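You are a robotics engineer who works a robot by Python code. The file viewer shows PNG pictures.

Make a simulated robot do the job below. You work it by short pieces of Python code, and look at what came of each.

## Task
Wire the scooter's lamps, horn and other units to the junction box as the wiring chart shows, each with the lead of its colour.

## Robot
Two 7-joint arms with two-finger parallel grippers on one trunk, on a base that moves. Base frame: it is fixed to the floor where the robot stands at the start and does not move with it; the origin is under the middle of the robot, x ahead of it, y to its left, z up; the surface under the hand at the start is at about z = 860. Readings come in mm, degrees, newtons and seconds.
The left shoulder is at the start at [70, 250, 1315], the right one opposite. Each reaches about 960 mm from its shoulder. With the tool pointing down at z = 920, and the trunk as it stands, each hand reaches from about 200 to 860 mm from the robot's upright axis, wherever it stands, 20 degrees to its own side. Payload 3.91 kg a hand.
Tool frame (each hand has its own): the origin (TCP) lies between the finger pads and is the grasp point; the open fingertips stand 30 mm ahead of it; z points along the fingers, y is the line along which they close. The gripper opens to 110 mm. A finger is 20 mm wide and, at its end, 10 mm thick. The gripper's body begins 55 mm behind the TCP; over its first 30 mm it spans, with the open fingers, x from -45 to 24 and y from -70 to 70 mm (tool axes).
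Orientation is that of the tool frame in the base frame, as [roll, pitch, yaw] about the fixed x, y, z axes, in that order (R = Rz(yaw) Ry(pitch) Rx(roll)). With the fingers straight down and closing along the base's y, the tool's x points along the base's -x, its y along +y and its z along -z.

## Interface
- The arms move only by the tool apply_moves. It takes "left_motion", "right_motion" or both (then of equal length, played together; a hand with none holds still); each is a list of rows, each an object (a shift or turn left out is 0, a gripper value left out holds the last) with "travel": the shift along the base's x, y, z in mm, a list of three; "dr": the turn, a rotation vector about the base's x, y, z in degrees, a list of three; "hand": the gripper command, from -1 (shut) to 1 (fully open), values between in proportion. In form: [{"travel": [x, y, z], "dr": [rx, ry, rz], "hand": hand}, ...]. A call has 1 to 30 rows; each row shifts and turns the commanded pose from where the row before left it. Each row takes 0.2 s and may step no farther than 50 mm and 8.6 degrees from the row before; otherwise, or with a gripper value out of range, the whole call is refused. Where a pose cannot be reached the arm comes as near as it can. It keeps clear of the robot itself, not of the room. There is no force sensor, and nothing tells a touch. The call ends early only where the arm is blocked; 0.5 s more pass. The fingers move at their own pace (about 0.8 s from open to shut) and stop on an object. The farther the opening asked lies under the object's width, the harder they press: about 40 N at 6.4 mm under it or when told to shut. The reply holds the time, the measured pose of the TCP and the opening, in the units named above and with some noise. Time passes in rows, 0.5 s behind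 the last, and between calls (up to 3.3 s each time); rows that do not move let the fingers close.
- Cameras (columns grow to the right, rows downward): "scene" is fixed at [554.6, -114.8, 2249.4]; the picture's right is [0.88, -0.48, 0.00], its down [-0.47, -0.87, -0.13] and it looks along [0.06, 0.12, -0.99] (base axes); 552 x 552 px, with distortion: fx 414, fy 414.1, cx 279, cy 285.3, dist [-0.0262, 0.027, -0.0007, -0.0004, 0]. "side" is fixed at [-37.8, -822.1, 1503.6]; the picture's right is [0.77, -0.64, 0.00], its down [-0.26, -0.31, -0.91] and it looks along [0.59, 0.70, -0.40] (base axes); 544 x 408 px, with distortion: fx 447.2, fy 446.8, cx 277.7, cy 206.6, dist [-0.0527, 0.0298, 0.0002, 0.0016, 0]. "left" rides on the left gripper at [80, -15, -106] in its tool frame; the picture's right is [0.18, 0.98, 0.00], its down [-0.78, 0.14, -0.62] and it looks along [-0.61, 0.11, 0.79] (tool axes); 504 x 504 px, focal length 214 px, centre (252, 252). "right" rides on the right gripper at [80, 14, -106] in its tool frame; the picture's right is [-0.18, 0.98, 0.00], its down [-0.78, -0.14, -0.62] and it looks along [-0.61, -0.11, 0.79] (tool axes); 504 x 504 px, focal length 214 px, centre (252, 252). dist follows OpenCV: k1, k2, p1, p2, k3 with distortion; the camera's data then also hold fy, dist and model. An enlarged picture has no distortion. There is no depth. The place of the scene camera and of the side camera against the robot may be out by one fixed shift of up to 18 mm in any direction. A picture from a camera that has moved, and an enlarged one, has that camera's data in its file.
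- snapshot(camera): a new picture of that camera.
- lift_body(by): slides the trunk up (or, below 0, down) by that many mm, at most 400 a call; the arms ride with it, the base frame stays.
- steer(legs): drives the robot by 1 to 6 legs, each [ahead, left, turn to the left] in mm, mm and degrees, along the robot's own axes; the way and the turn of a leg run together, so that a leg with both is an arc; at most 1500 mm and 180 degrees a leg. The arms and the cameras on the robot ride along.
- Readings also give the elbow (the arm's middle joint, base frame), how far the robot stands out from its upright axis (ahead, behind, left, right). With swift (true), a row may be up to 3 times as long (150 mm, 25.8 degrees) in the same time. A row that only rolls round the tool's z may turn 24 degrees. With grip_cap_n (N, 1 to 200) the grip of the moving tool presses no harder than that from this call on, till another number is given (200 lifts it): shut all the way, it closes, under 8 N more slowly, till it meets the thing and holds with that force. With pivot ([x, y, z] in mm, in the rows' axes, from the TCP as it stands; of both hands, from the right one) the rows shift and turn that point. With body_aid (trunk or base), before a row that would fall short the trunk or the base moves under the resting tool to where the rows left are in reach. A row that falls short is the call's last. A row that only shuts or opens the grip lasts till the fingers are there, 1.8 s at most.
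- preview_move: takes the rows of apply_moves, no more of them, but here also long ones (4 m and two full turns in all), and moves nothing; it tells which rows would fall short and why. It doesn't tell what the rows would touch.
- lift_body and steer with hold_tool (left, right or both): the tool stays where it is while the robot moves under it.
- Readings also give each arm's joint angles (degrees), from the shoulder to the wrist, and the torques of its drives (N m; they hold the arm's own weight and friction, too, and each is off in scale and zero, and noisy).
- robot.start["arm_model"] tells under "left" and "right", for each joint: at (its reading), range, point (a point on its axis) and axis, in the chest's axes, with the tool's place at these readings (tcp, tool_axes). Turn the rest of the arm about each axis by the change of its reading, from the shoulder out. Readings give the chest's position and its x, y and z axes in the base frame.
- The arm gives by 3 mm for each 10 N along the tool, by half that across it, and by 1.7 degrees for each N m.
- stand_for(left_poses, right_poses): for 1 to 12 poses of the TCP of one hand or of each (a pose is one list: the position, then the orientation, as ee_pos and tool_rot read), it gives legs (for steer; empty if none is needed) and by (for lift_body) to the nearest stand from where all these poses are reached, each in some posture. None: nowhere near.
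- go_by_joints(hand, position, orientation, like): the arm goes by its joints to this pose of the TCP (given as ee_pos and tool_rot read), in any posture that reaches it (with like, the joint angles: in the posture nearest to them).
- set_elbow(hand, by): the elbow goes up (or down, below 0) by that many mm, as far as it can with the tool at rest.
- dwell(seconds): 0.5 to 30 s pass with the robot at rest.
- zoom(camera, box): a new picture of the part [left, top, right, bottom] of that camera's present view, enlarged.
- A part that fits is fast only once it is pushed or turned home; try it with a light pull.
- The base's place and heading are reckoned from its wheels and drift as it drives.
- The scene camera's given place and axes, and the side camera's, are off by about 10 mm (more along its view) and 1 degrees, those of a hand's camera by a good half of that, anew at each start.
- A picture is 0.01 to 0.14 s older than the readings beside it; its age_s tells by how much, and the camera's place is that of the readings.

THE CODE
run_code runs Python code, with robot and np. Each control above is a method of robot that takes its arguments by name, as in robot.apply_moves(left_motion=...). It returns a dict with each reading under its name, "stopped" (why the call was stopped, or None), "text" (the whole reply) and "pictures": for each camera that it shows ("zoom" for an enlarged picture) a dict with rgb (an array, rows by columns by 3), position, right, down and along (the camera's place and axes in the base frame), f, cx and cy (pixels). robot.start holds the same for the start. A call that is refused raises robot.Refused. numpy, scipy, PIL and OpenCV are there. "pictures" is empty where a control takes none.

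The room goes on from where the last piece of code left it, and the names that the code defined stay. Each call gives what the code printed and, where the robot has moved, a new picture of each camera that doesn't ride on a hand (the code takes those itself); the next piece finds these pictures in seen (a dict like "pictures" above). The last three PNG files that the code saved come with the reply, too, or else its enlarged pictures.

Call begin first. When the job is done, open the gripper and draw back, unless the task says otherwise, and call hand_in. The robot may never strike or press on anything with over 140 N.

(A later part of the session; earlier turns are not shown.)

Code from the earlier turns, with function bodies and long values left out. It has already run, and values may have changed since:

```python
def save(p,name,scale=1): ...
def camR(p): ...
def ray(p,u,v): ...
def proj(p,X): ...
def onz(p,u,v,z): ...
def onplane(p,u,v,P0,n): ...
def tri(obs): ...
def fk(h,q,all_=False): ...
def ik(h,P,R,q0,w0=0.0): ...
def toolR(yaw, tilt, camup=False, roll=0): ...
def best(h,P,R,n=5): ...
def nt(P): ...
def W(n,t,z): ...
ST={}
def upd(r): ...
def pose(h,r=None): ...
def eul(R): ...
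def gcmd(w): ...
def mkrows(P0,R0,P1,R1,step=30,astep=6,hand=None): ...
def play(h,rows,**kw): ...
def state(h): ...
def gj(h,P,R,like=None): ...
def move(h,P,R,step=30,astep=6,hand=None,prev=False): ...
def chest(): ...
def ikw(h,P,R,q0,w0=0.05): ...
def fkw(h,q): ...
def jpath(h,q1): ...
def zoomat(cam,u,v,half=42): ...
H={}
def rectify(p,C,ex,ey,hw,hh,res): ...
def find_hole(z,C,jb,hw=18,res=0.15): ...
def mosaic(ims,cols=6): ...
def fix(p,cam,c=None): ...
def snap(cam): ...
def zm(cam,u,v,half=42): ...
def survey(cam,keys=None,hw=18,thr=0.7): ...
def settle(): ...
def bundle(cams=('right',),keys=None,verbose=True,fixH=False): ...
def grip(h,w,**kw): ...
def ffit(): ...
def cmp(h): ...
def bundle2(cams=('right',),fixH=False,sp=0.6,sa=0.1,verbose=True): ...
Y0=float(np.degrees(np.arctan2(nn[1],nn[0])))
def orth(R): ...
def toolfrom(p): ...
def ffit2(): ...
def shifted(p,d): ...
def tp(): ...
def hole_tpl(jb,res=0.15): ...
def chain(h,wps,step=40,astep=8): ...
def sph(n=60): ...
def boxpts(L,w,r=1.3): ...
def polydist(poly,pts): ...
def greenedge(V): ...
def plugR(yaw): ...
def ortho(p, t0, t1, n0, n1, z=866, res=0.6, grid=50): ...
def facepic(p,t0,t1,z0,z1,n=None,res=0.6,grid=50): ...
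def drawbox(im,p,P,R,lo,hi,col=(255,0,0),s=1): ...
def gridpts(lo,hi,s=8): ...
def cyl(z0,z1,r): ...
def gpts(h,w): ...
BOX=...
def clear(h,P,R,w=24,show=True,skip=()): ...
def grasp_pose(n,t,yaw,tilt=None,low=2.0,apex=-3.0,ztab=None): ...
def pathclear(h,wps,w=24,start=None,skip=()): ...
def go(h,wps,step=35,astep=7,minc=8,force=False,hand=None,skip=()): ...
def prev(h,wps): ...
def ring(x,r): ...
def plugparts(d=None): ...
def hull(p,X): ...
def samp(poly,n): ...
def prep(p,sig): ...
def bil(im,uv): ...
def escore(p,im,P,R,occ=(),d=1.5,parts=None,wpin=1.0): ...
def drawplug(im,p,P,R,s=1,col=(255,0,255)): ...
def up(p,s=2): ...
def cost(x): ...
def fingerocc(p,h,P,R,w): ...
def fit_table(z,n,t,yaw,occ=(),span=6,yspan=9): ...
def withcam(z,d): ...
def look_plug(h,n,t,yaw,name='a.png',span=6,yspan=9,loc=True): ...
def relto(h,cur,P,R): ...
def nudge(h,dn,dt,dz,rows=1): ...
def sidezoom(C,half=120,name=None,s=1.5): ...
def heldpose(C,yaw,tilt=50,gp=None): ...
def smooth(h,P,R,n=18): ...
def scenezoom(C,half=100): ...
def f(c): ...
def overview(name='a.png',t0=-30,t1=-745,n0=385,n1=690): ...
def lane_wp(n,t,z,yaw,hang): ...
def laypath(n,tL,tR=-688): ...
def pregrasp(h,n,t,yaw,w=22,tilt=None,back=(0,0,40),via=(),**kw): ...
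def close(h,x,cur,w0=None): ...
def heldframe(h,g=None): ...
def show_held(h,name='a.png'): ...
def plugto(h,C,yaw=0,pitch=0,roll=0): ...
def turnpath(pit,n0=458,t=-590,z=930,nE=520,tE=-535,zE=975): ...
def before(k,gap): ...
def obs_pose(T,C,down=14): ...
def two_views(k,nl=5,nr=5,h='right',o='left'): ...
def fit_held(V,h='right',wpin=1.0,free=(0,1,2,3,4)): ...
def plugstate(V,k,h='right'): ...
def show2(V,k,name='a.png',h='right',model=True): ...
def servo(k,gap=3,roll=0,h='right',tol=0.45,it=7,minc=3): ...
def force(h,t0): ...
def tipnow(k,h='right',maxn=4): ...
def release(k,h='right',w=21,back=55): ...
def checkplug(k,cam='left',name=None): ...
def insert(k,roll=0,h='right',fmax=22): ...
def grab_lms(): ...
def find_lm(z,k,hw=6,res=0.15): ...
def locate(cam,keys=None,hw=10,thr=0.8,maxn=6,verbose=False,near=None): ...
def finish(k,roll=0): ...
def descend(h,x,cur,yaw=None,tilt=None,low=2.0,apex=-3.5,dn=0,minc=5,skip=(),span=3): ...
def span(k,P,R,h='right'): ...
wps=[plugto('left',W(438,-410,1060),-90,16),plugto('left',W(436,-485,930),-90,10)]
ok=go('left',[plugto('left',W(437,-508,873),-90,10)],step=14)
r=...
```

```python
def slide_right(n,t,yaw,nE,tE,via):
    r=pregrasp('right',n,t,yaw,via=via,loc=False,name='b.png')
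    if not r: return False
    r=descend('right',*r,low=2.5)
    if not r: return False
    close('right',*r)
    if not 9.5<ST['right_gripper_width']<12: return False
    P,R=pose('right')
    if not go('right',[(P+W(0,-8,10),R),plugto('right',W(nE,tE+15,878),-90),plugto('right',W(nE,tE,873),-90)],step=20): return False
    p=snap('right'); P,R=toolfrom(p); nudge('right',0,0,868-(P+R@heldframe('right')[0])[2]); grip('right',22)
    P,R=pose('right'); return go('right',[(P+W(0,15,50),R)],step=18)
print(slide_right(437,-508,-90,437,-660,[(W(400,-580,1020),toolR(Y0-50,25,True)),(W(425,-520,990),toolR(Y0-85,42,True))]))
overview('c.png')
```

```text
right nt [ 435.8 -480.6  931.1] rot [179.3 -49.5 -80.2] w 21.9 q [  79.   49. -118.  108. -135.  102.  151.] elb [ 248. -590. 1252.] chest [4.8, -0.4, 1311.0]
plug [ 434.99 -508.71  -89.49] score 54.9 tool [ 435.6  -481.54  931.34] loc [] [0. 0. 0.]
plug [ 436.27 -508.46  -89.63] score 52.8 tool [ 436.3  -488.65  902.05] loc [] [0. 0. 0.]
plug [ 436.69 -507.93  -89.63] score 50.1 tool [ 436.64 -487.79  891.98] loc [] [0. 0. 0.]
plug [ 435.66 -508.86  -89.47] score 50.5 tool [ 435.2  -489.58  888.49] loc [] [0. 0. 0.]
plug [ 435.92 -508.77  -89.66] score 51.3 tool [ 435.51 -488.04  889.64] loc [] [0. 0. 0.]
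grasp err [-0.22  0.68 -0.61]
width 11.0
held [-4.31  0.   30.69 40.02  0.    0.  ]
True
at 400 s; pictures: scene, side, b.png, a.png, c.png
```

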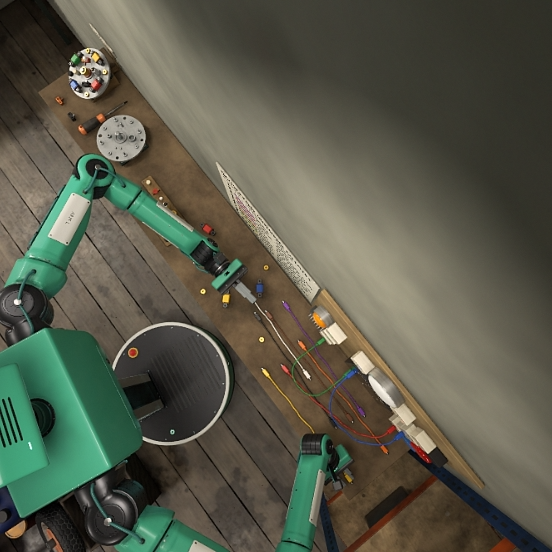

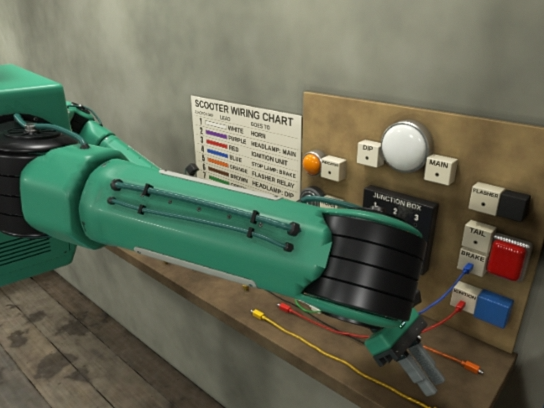

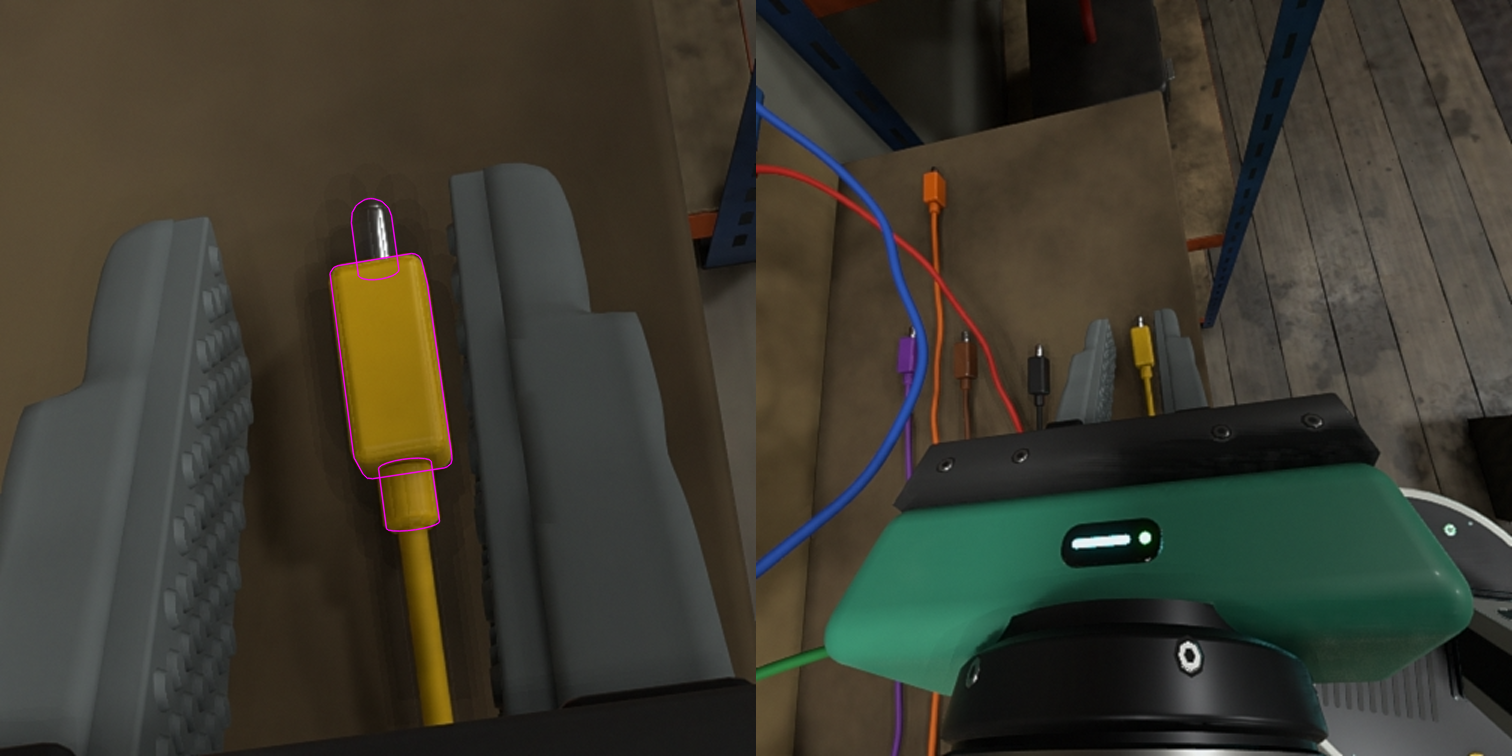

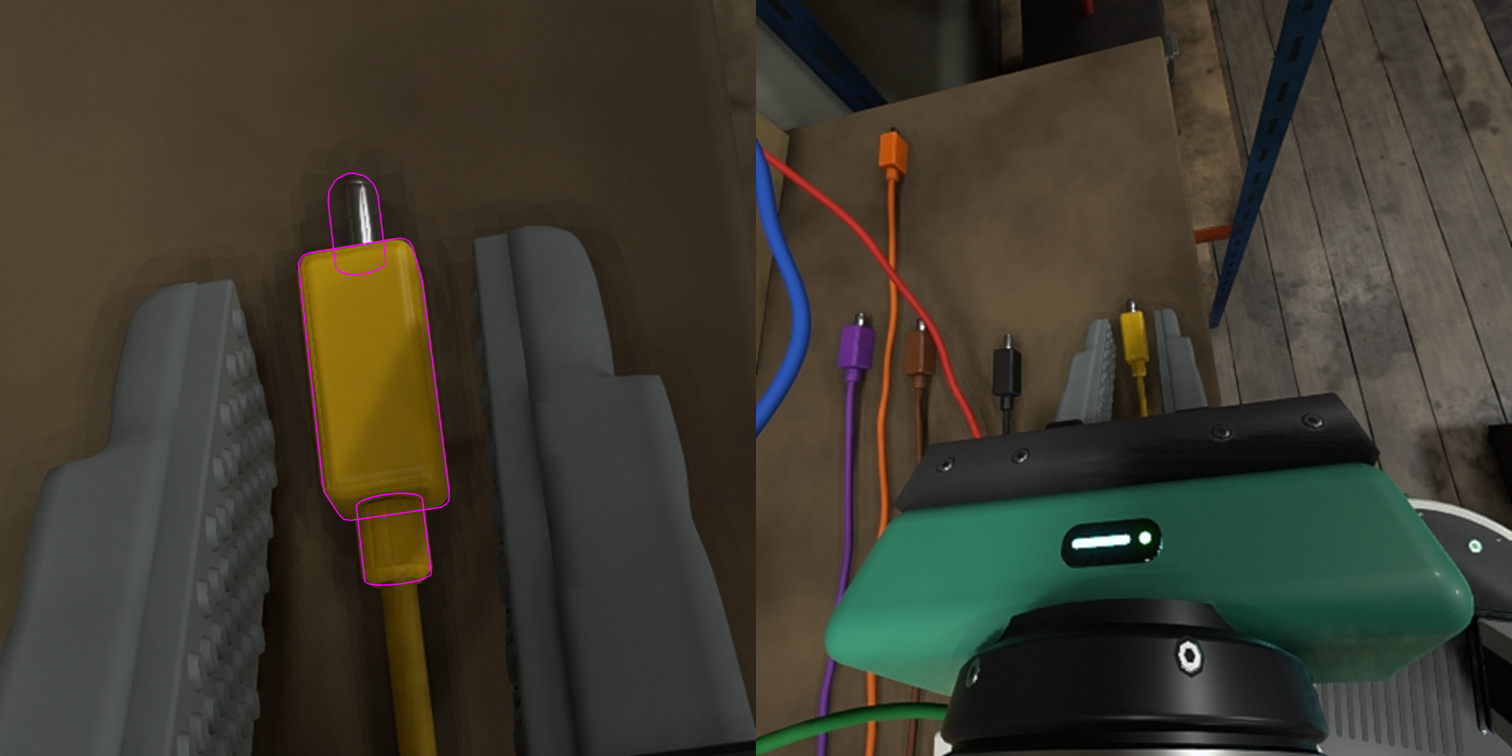

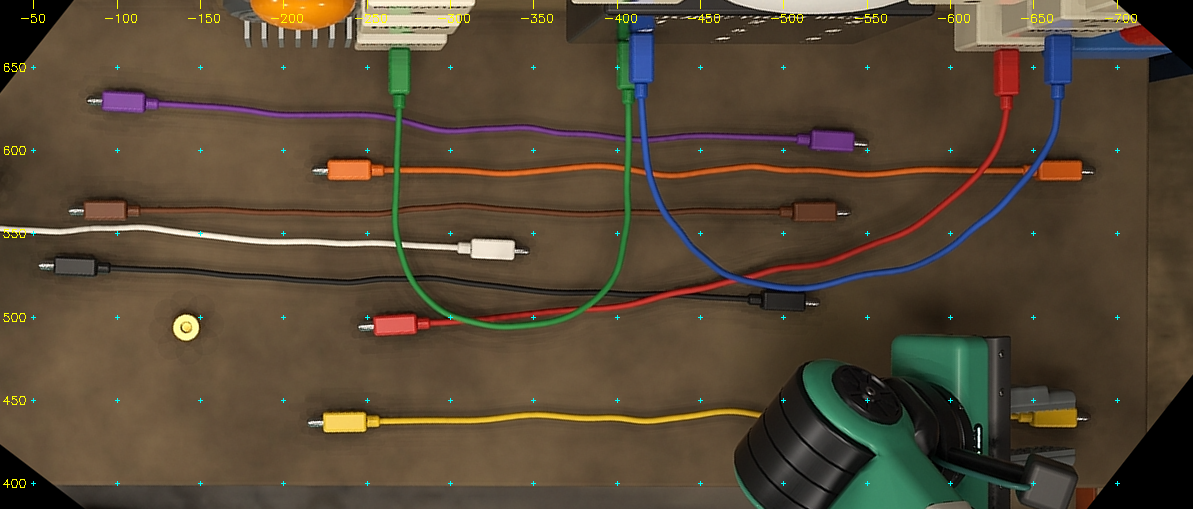

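```python
VIA_L=[(W(440,-620,1010),toolR(Y0-55,30,True)),(W(445,-540,1040),toolR(Y0,28,True)),(W(435,-380,1020),toolR(Y0+60,45,True))]
def take(n,t,yaw,via,**kw):
    r=pregrasp('right',n,t,yaw,via=via,loc=False,name='a.png')
    if not r: return False
    r=descend('right',*r,**kw)
    if not r: return False
    close('right',*r); show_held('right','a.png'); return 9.8<ST['right_gripper_width']<11.6
def present(k,wps,cam):
    P,R=pose('right')
    if not go('right',wps+[plugto('right',before(k,18))],step=20): return False
    state('right'); P,R=obs_pose(H[k],cam,9); print(go('left',[(P,R)])); state('left')
    V=two_views(k); fit_held(V); show2(V,k,'b.png'); save(V['pl'],'c.png',1.5); return True
if take(436,-236,90,VIA_L):
    P,R=pose('right')
    present('J8',[(P+W(0,-20,45),R),plugto('right',W(445,-330,1000),75),plugto('right',W(520,-420,1045),25),plugto('right',W(590,-438,1020),0)],W(545,-55,1075))
```

```text
err [4.  2.1 0.6]
right nt [ 440.  -261.5  930.3] rot [-179.8  -50.    98.9] w 21.7 q [  74.   57. -110.  104.  -47.   38.  -89.] elb [ 193. -613. 1241.] chest [4.9, -1.6, 1314.1]
plug [ 435.76 -236.8    90.65] score 58.8 tool [ 440.39 -262.7   931.7 ] loc [] [0. 0. 0.]
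err [-4.6 -1.4  0.6]
plug [ 434.41 -237.39   90.77] score 51.9 tool [ 431.17 -259.06  901.31] loc [] [0. 0. 0.]
plug [ 436.61 -236.84   90.97] score 58.7 tool [ 438.3  -257.    890.55] loc [] [0. 0. 0.]
grasp err [ 1.35 -0.1   0.81]
width 10.7
held [-5.31  0.   30.87 40.12  0.    0.  ]
right nt [ 588.8 -437.5 1022.4] rot [179.7 -49.8   9.6] w 10.7 q [  82.   64. -106.  109. -153.   38.   71.] elb [ 163. -638. 1282.] chest [5.8, -1.0, 1315.9]
True
left nt [ 550.9 -165.1  995.3] rot [-172.   -88.3  -75.9] w 0.2 q [  50.   30.  -85.   95. -125.  -10.   -1.] elb [ 408.  367. 1090.] chest [6.7, -1.1, 1316.9]
held [-5.31  0.   30.87 40.12  0.    0.  ] -> [-5.86  0.02 30.51 40.91  0.11  0.  ] 73.1
tip [-20.98  -3.74  -1.72] 0.26 0.64 loc ['lJ8', 'lJ7', 'lJ9', 'lJ5', 'lJ4'] ['J8', 'lJ8', 'J5', 'J9', 'lJ7']
at 417 s; pictures: scene, side, a.png, b.png, c.png
```

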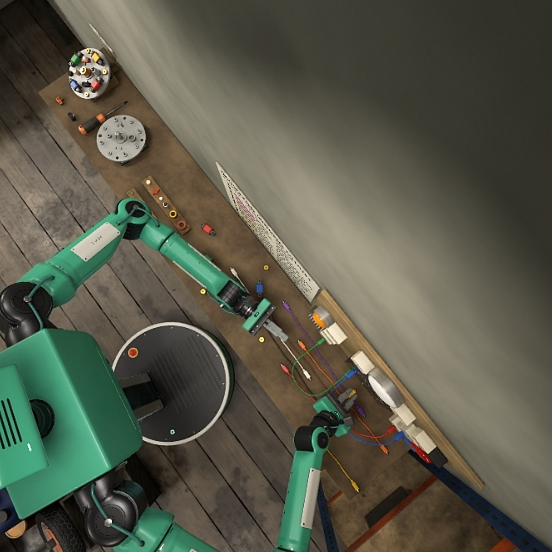

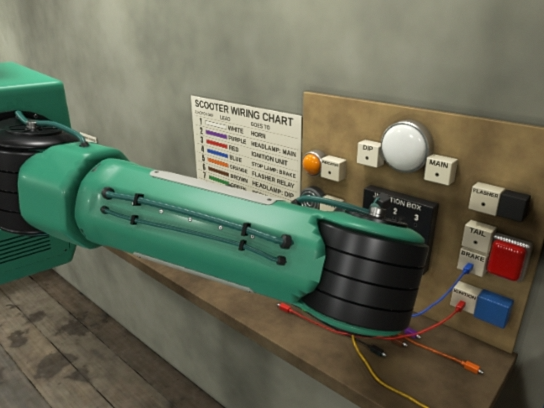

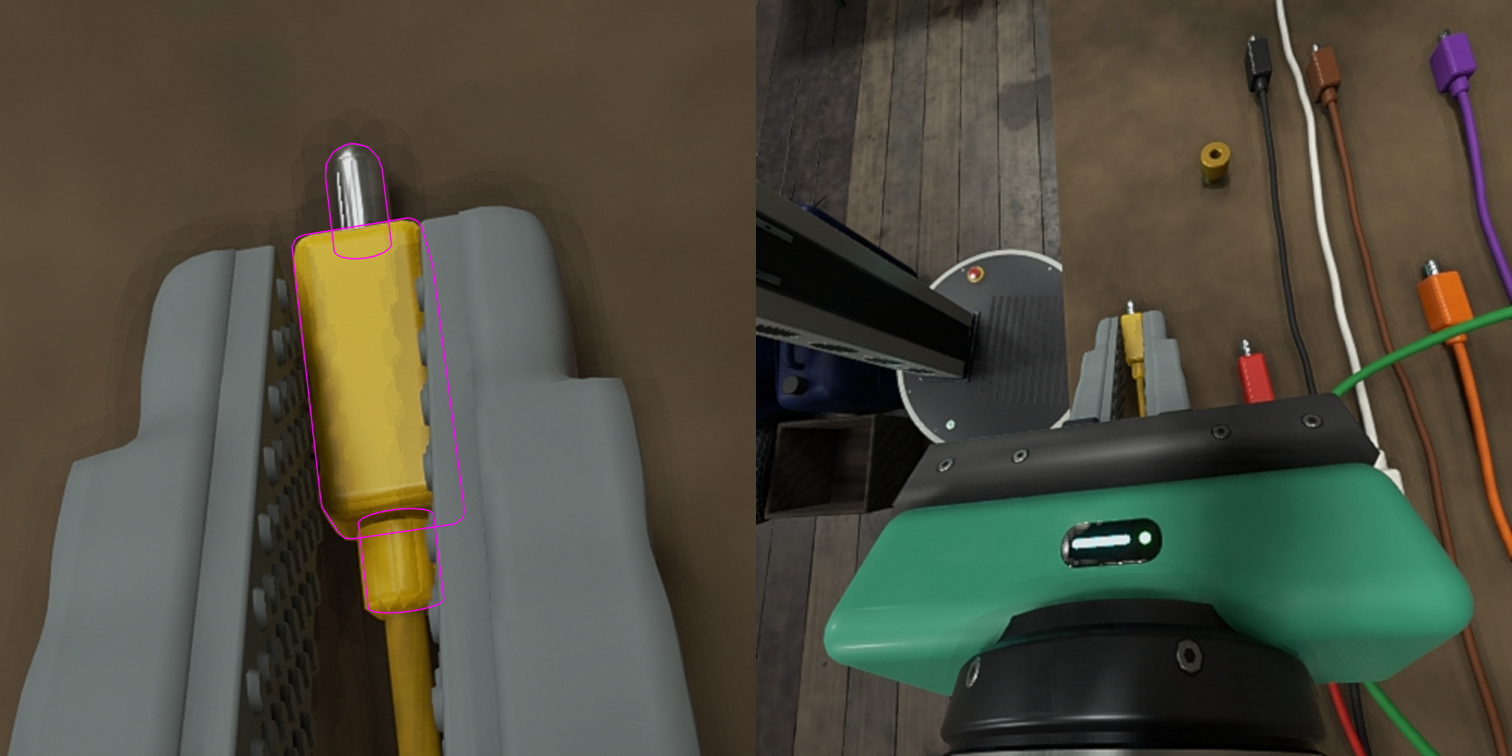

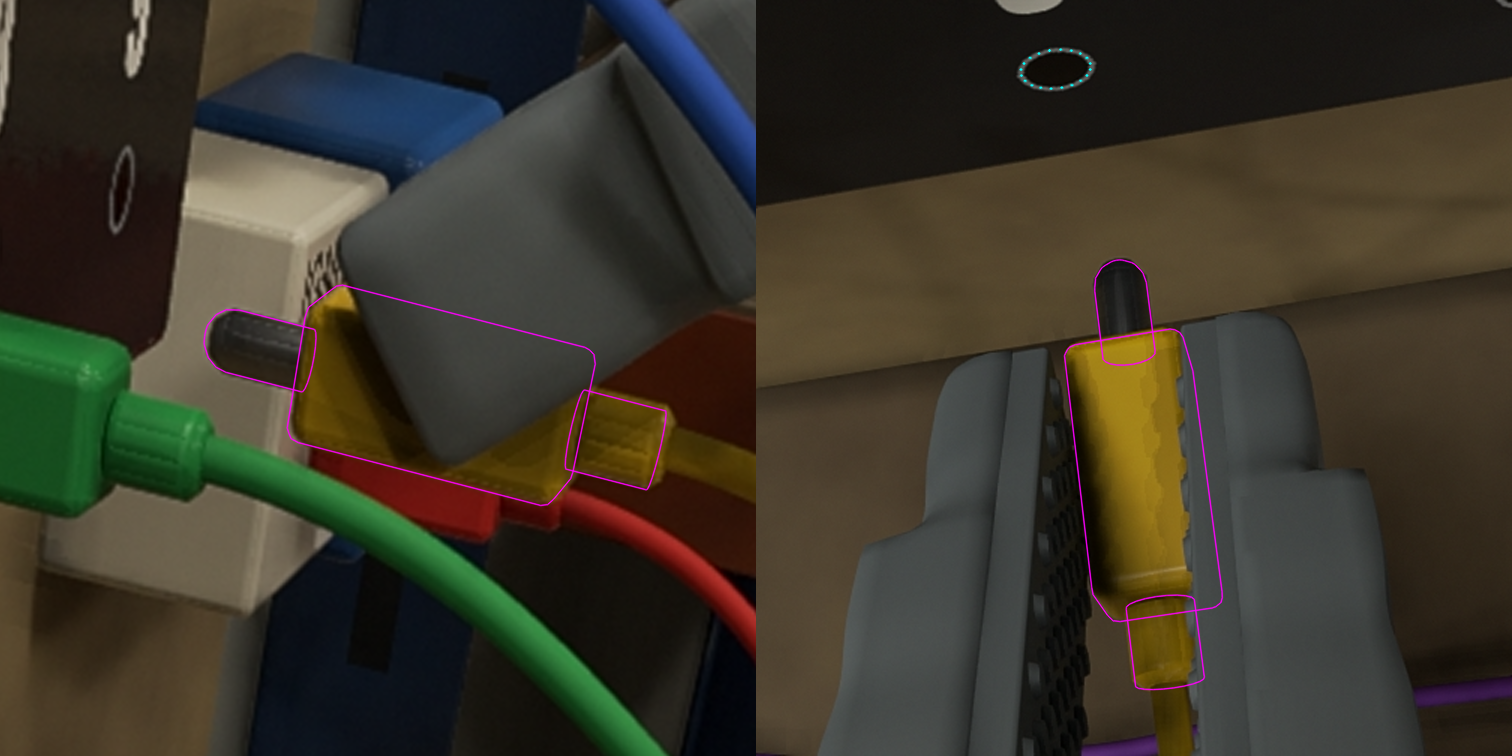

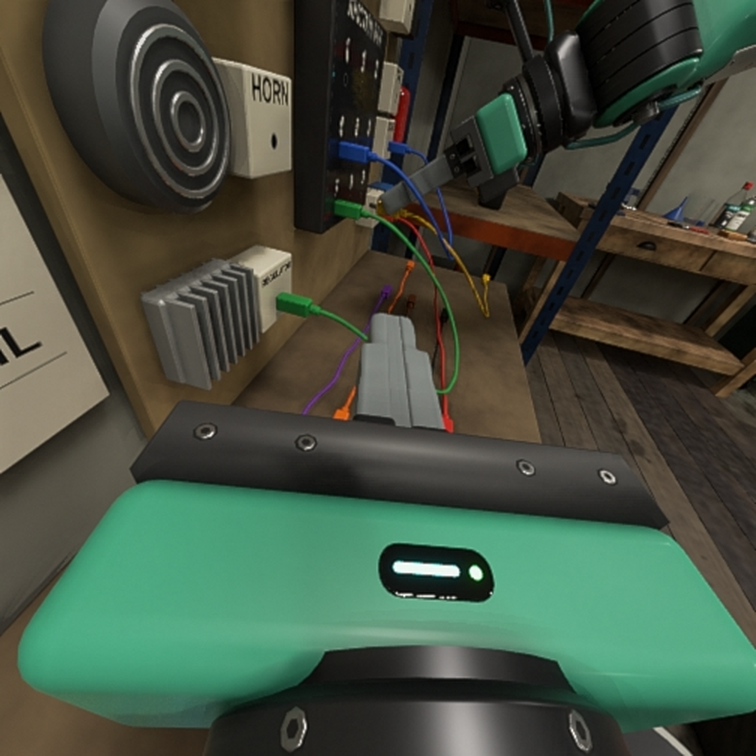

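```python
finish('J8'); overview('c.png')
```

```text
servo [-21.1   -3.71  -1.51] 0.23 0.67 ['J8', 'lJ8', 'J5', 'J9']
  servo [-4.23  0.24  1.34] -0.23 0.27 ['J8', 'lJ8', 'J5', 'J9']
  servo [-3.46  0.25 -0.2 ] -0.22 0.23 ['J8', 'lJ8', 'J5', 'J9']
  near [-2.34  0.45 -0.46] ['J8', 'lJ8', 'J5', 'J9']
  near [ 0.5  -0.12  0.19] ['lJ8', 'J5', 'J9', 'lJ7']
  push [ 1.2  -0.07  0.12] -0.5 0.3 F [ 1.4  1.4 -0.8] 4
  push [ 2.76 -0.06  0.24] -0.3 0.1 F [ 4.8  1.6 -1.5] 4
  push [ 4.34 -0.07  0.23] -0.3 -0.3 F [ 7.3  0.4 -1.8] 4
  push [ 5.56 -0.1   0.13] -0.4 -0.4 F [10.   0.9 -0.8] 4
  push [ 9.35 -0.12  0.14] -0.5 -0.3 F [ 9.   2.3 -1.9] 4
  home [ 9.41 -0.08  0.25] F [15.8  1.1 -2.5]
  pull [ 9.49 -0.08  0.23] F [-5.6  2.1 -1.3] back 8.8
  rest F [ 1.4  1.  -3.4]
OK True
tip [ 9.37 -0.1   0.35] -0.37 0.37 loc ['lJ8', 'lJ7', 'lJ5', 'lJ4', 'lJ6'] ['lJ8', 'J5', 'J9', 'lJ7', 'lJ9']
at 427 s; pictures: scene, side, a.png, b.png, c.png
```

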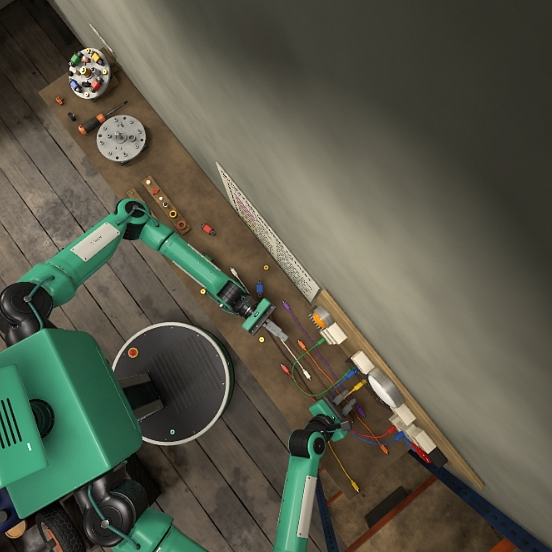

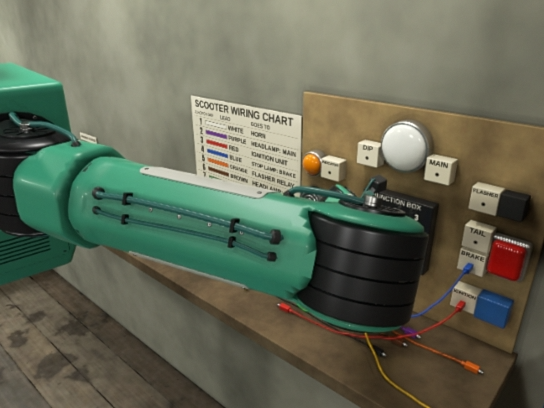

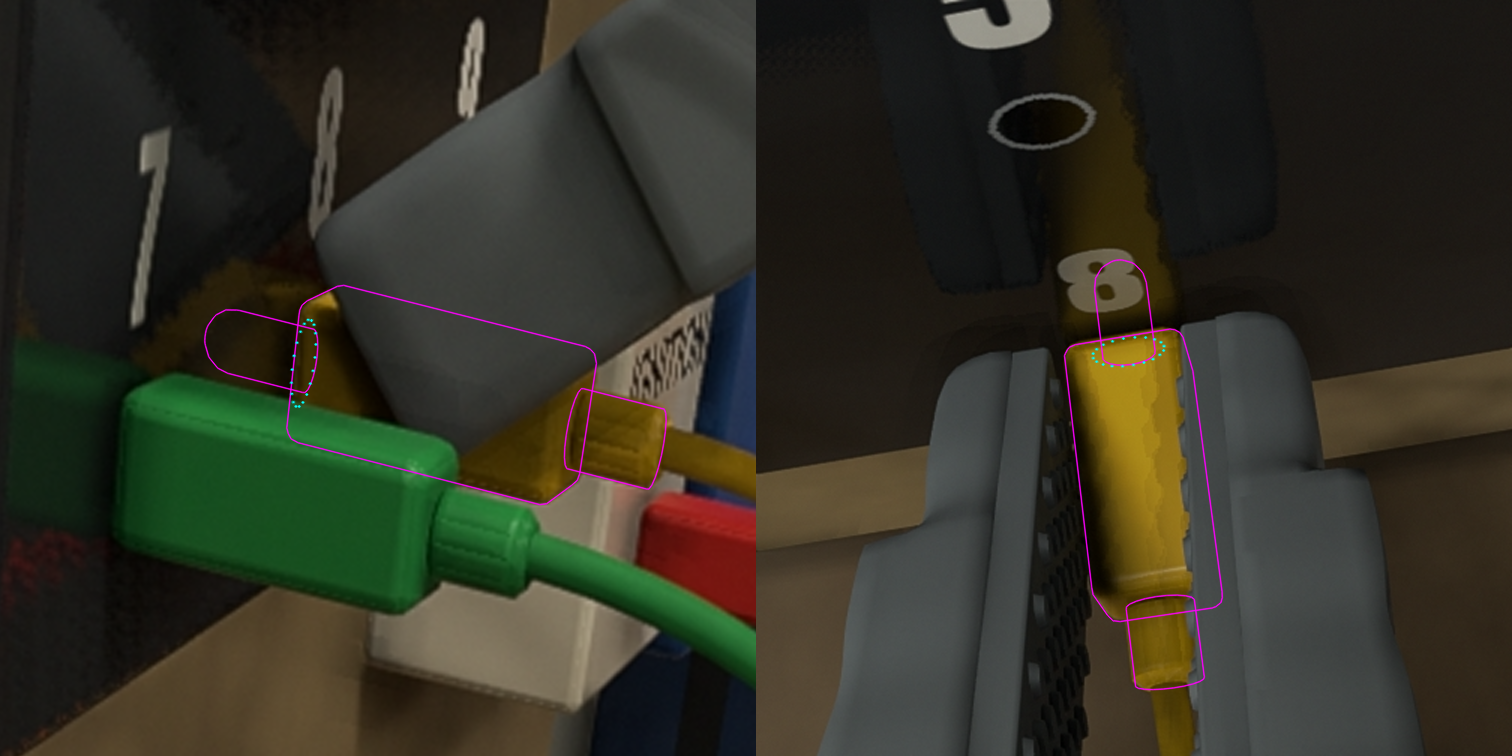

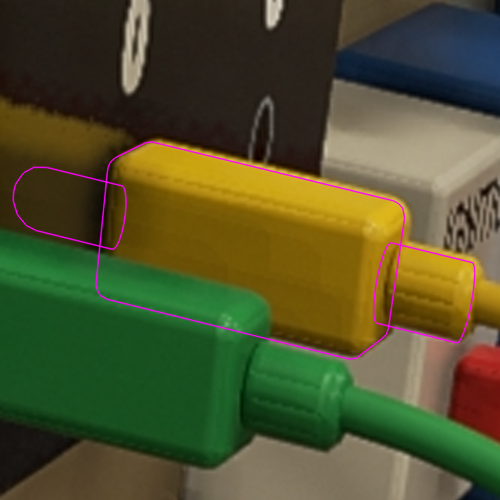

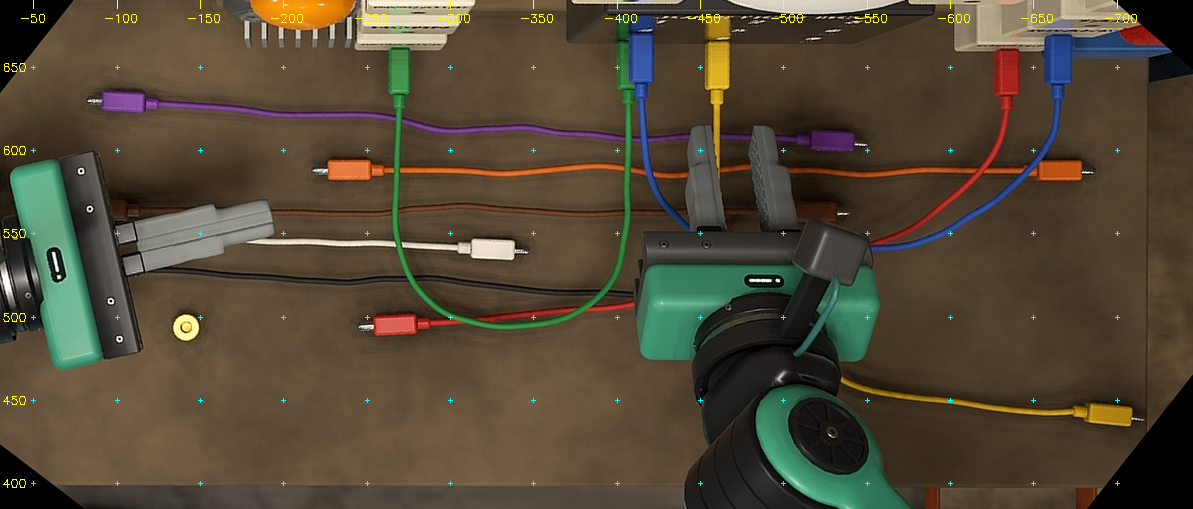

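```python
VIA_R=[(W(470,-540,1080),toolR(Y0,40,True)),(W(450,-630,1040),toolR(Y0-40,30,True)),(W(440,-655,990),toolR(Y0-80,42,True))]
if take(441,-692,-94,VIA_R,apex=-4):
    P,R=pose('right'); wps=[(P+W(0,12,30),R),plugto('right',W(460,-645,980),-70,-12),plugto('right',W(530,-625,1080),-30,-16)]
    print([span('J8',*w) for w in [(P,R)]+wps])
    present('TAIL',wps,W(530,-70,1160))
```

```text
right nt [ 443.2 -666.5  929.5] rot [-179.6  -50.3  -85.1] w 21.5 q [  79.   62. -116.   93. -141.   87.  135.] elb [ 167. -632. 1268.] chest [5.2, -1.2, 1314.6]
plug [ 440.82 -693.32  -95.64] score 53.8 tool [ 443.79 -666.5   930.47] loc [] [0. 0. 0.]
plug [ 440.46 -695.06  -95.45] score 49.9 tool [ 443.5  -672.12  903.81] loc [] [0. 0. 0.]
plug [ 439.98 -694.15  -95.54] score 48.8 tool [ 441.05 -673.76  888.91] loc [] [0. 0. 0.]
grasp err [-0.92 -0.07 -0.84]
width 10.9
held [-4.02  0.   29.96 39.92  0.    0.  ]
[343, 322, 274, 266]
right nt [ 591.6 -606.6 1115.9] rot [-179.6  -50.1    8.8] w 10.9 q [  95.   76. -108.   96. -108.   29.   24.] elb [  85. -653. 1322.] chest [5.4, -1.5, 1315.1]
True
left nt [ 531.8 -181.9 1086.7] rot [  0.4 -87.5 108.5] w 0.2 q [  52.   30.  -79.  104. -122.   -4.   -2.] elb [ 418.  367. 1098.] chest [4.2, -1.7, 1314.5]
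held [-4.02  0.   29.96 39.92  0.    0.  ] -> [-3.72  0.06 29.44 40.01  0.05  0.  ] 74.0
tip [-17.63  -1.7   -0.46] -0.3 -0.02 loc ['TAIL', 'aTAIL', 'bTAIL', 'aBRAKE', 'bBRAKE'] ['TAIL', 'aTAIL', 'bTAIL', 'aBRAKE', 'bBRAKE']
at 441 s; pictures: scene, side, a.png, b.png, c.png
```

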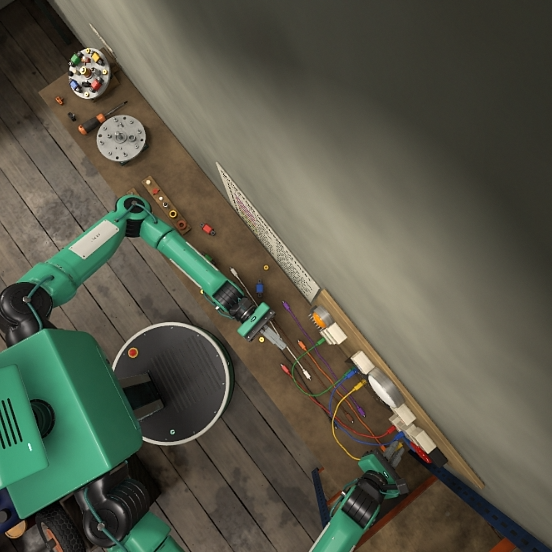

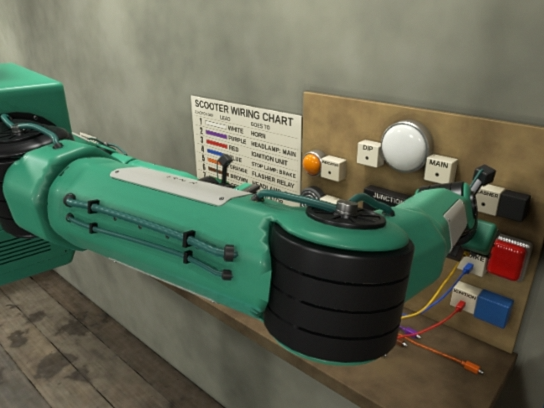

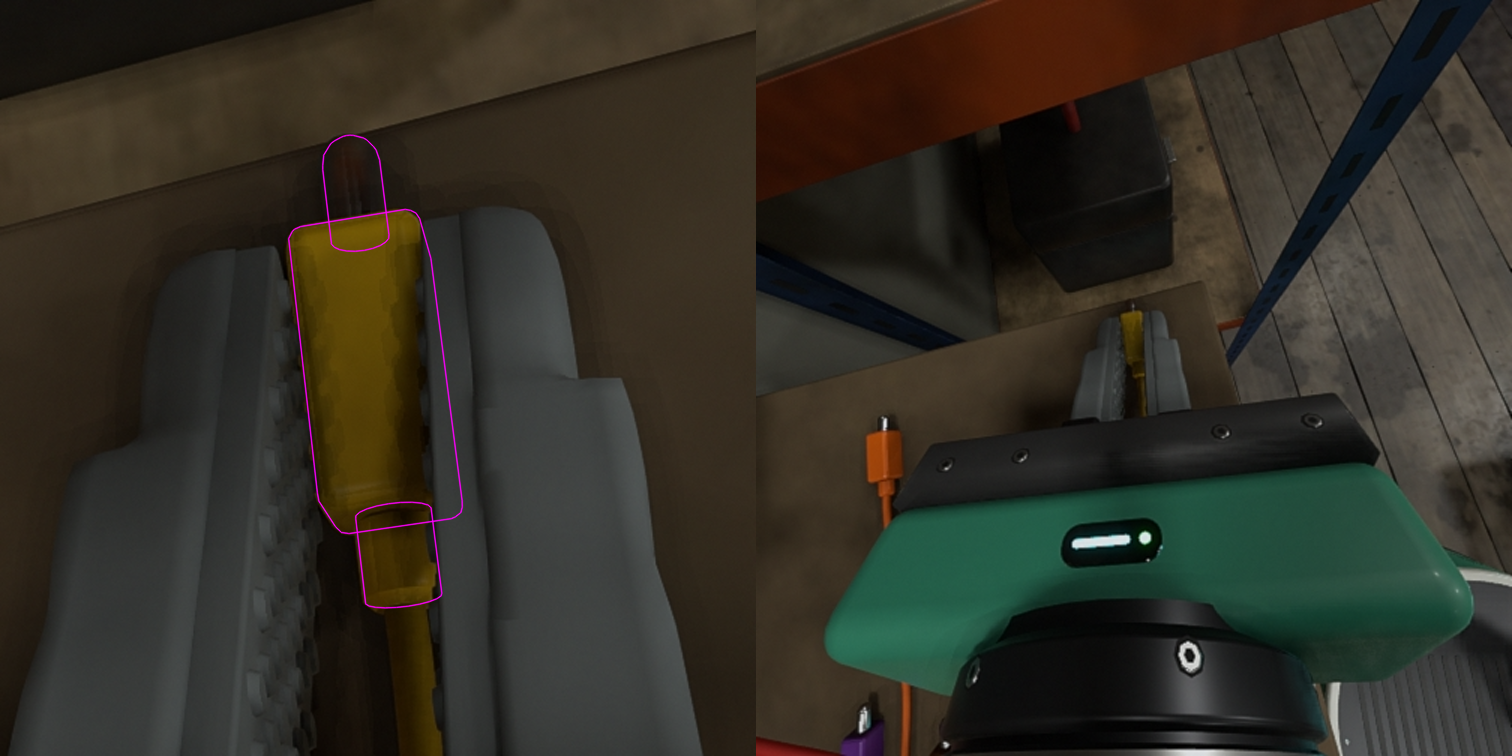

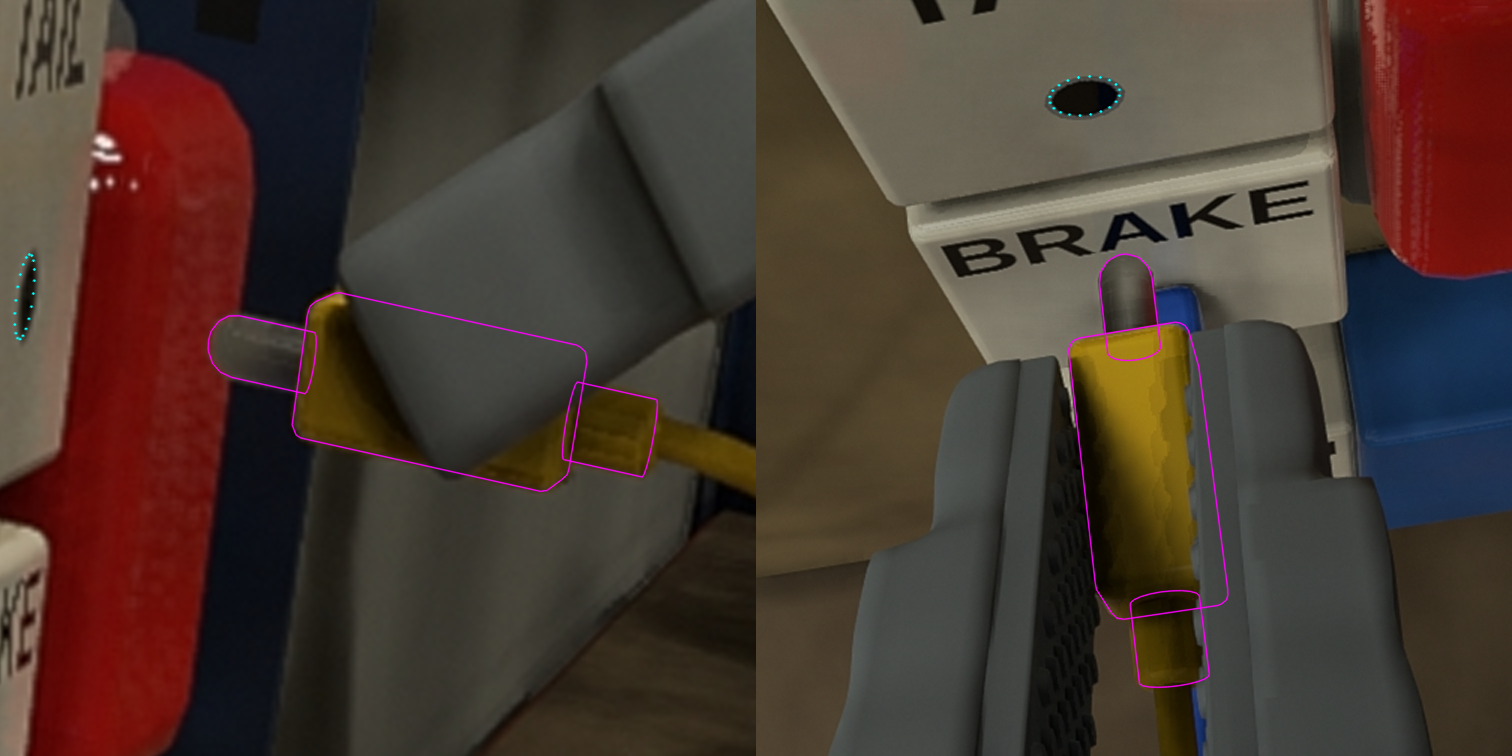

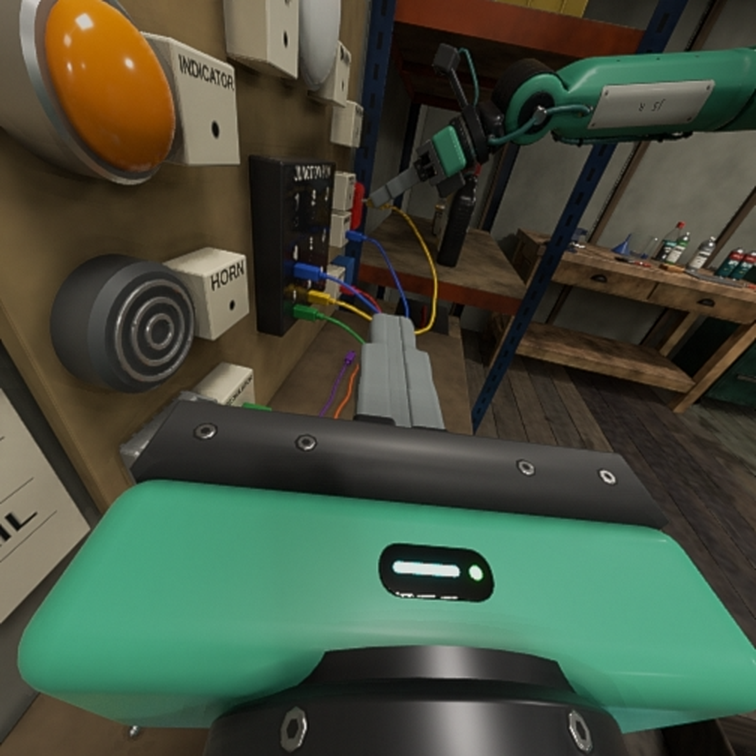

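```python
if finish('TAIL'):
    print(go('right',[(W(470,-610,1170),toolR(Y0,45,True)),(W(330,-600,1100),toolR(Y0,20,True))])); state('right')
    print(go('left',[(W(520,60,1120),toolR(Y0-80,70,True))]))
overview('c.png',t0=160)
```

```text
servo [-17.55  -1.69  -0.55] -0.3 -0.01 ['TAIL', 'aTAIL', 'bTAIL', 'aBRAKE']
  servo [-3.97 -0.83  0.69] -0.31 0.03 ['TAIL', 'aTAIL', 'bTAIL', 'FLA']
  near [-2.34  0.06 -0.23] ['TAIL', 'aTAIL', 'bTAIL', 'FLA']
  near [-0.53 -0.53  0.16] ['aTAIL', 'bTAIL', 'FLA', 'bFLA']
  push [ 1.3   0.03 -0.03] -0.3 -0.1 F [ 2.3 -0.4 -0.6] 4
  push [ 2.89 -0.03  0.11] -0.2 -0.1 F [ 4.6 -1.  -0.4] 4
  push [ 4.14 -0.04  0.14] -0.2 -0.2 F [ 6.  -2.5  0.1] 4
  push [ 5.19 -0.13  0.25] -0.0 -0.3 F [ 8.3 -2.8 -0.2] 4
  push [ 9.07 -0.06  0.28] -0.0 -0.3 F [ 5.2 -1.4  3. ] 4
  home [ 9.59 -0.07  0.3 ] F [11.2 -2.5  0.3]
  pull [ 9.59 -0.1   0.23] F [-3.1 -1.6  3.1] back 6.3
  rest F [ 2.4 -2.   1. ]
OK True
tip [ 9.65 -0.09  0.09] 0.02 -0.01 loc ['aTAIL', 'bTAIL', 'aBRAKE', 'bBRAKE', 'FLA'] ['aTAIL', 'bTAIL', 'FLA', 'bFLA', 'aFLA']
True
right nt [ 331.5 -601.1 1102.3] rot [179.6 -19.8   9.1] w 21.2 q [ 102.  104. -105.  121.  -98.   69.   10.] elb [-105. -635. 1292.] chest [2.5, -1.9, 1312.3]
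err [-3.8  1.   1.2]
True
at 455 s; pictures: scene, side, a.png, b.png, c.png
```

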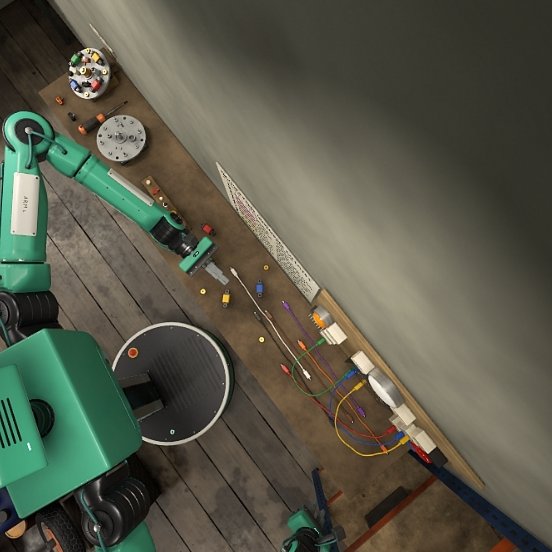

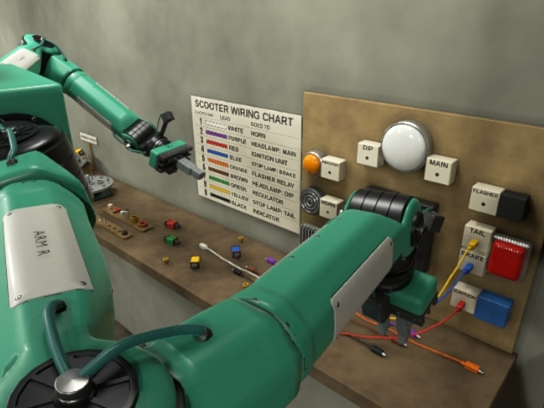

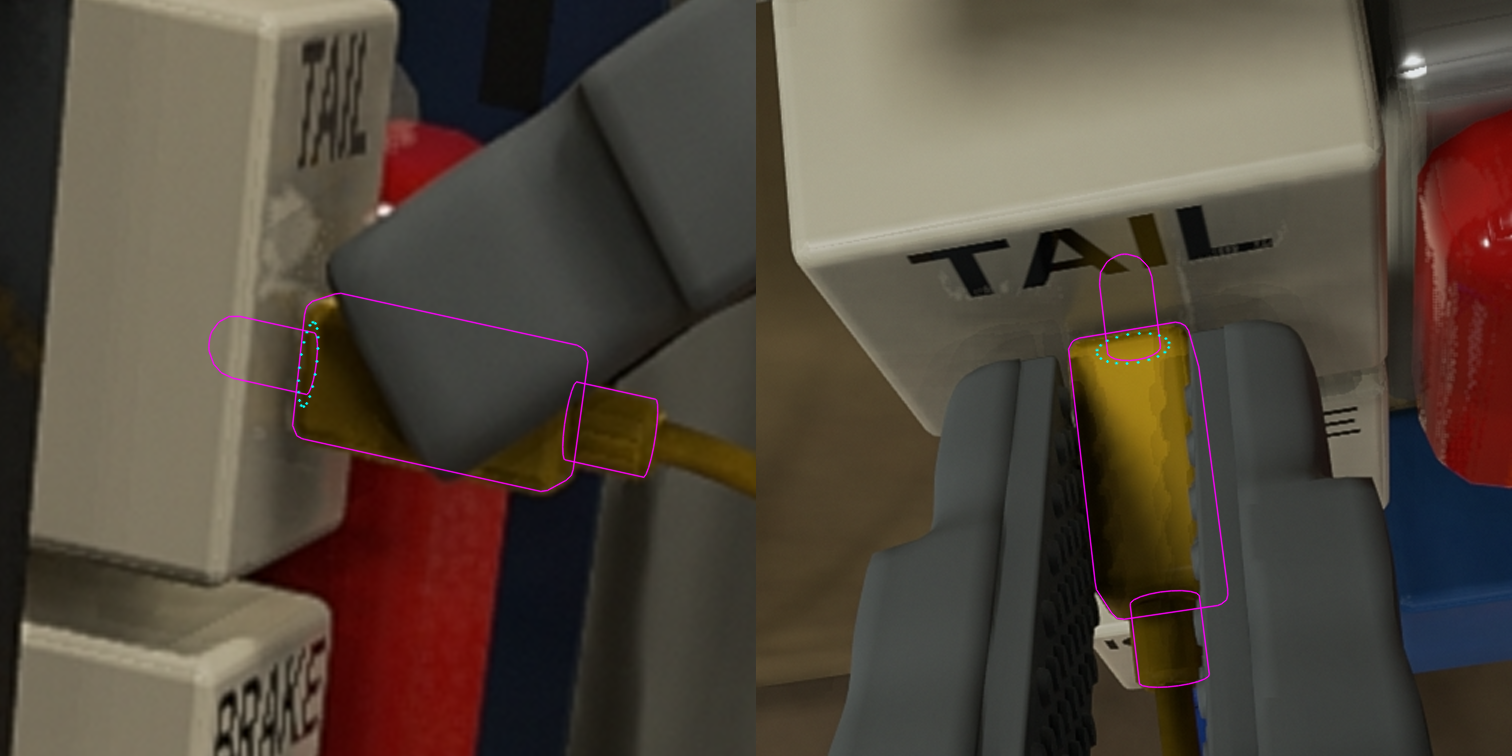

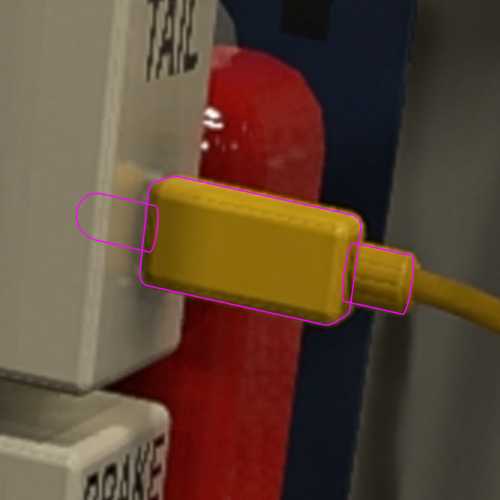

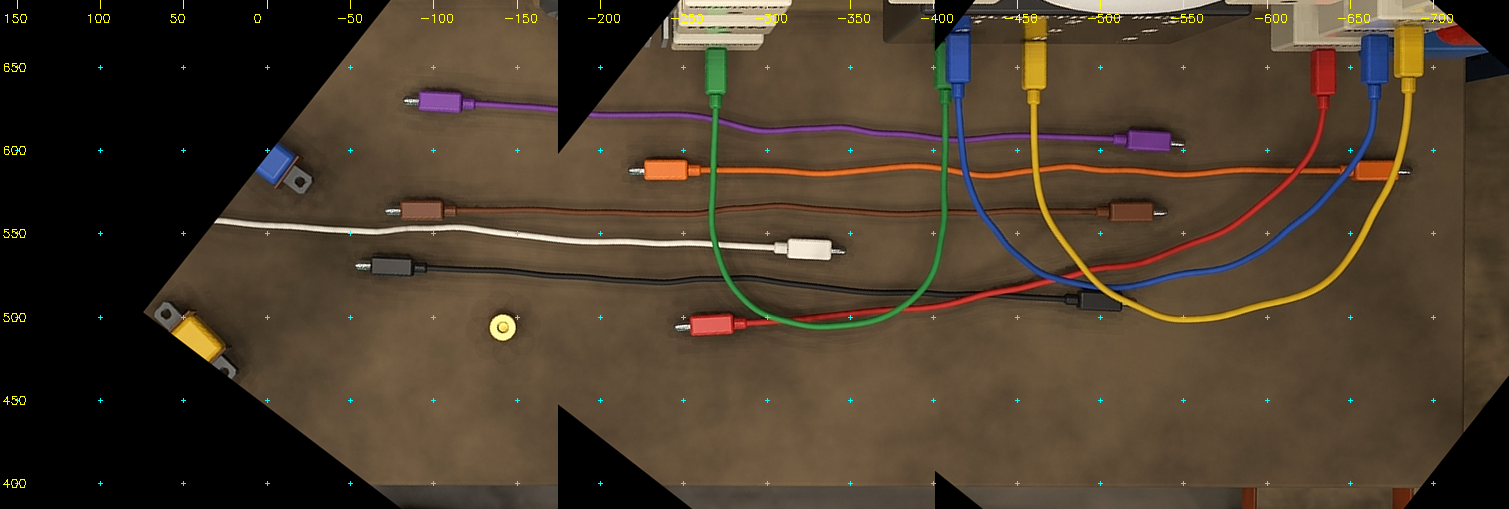

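```python
PARK=(W(240,-600,990),toolR(Y0,5,True))
print(go('right',[PARK])); state('right')
BOX['trG']=((497,158,860),(535,225,888)); BOX['trB']=((572,-30,860),(628,35,888)); BOX['trY']=((455,10,860),(512,70,888))
Pg,Rg=grasp_pose(560,99,-92,30,2.5,-7); clear('left',Pg,Rg,22)
print(go('left',[(Pg+W(0,8,45),Rg)],hand=gcmd(22))); state('left')
x,cur=look_plug('left',560,99,87,loc=False)
```

```text
True
right nt [ 237.9 -598.4  987.7] rot [-180.    -5.4    9. ] w 21.2 q [  92.  107. -114.  122. -104.   66.    8.] elb [-131. -624. 1302.] chest [2.5, -0.5, 1311.1]
  clear {'fing': (30.9, 'trG'), 'body': (29.9, 'trG'), 'wrist': (68.8, 'wall'), 'cam': (100.3, 'wall')}
PREVIEW left hand would fall short: row 3, 4, 5, 6 (row 3: joint 3, 5 at its end (1 is at the shoulder); short by 21.0 mm and 5.0 degrees; another posture of the arm reaches the last pose; with body_aid the robot looks for a place from which the rows are in reach)
False
left nt [ 516.2   61.  1121.5] rot [179.6 -69.9 -70.2] w 0.2 q [ 113.   58. -140.  124. -129.  -14.   28.] elb [ 367.  530. 1382.] chest [2.5, -0.5, 1311.1]
plug [570.48  78.24   0.83] score 20.8 tool [ 516.87   61.78 1121.75] loc [] [0. 0. 0.]
at 456 s; pictures: scene, side, a.png
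```

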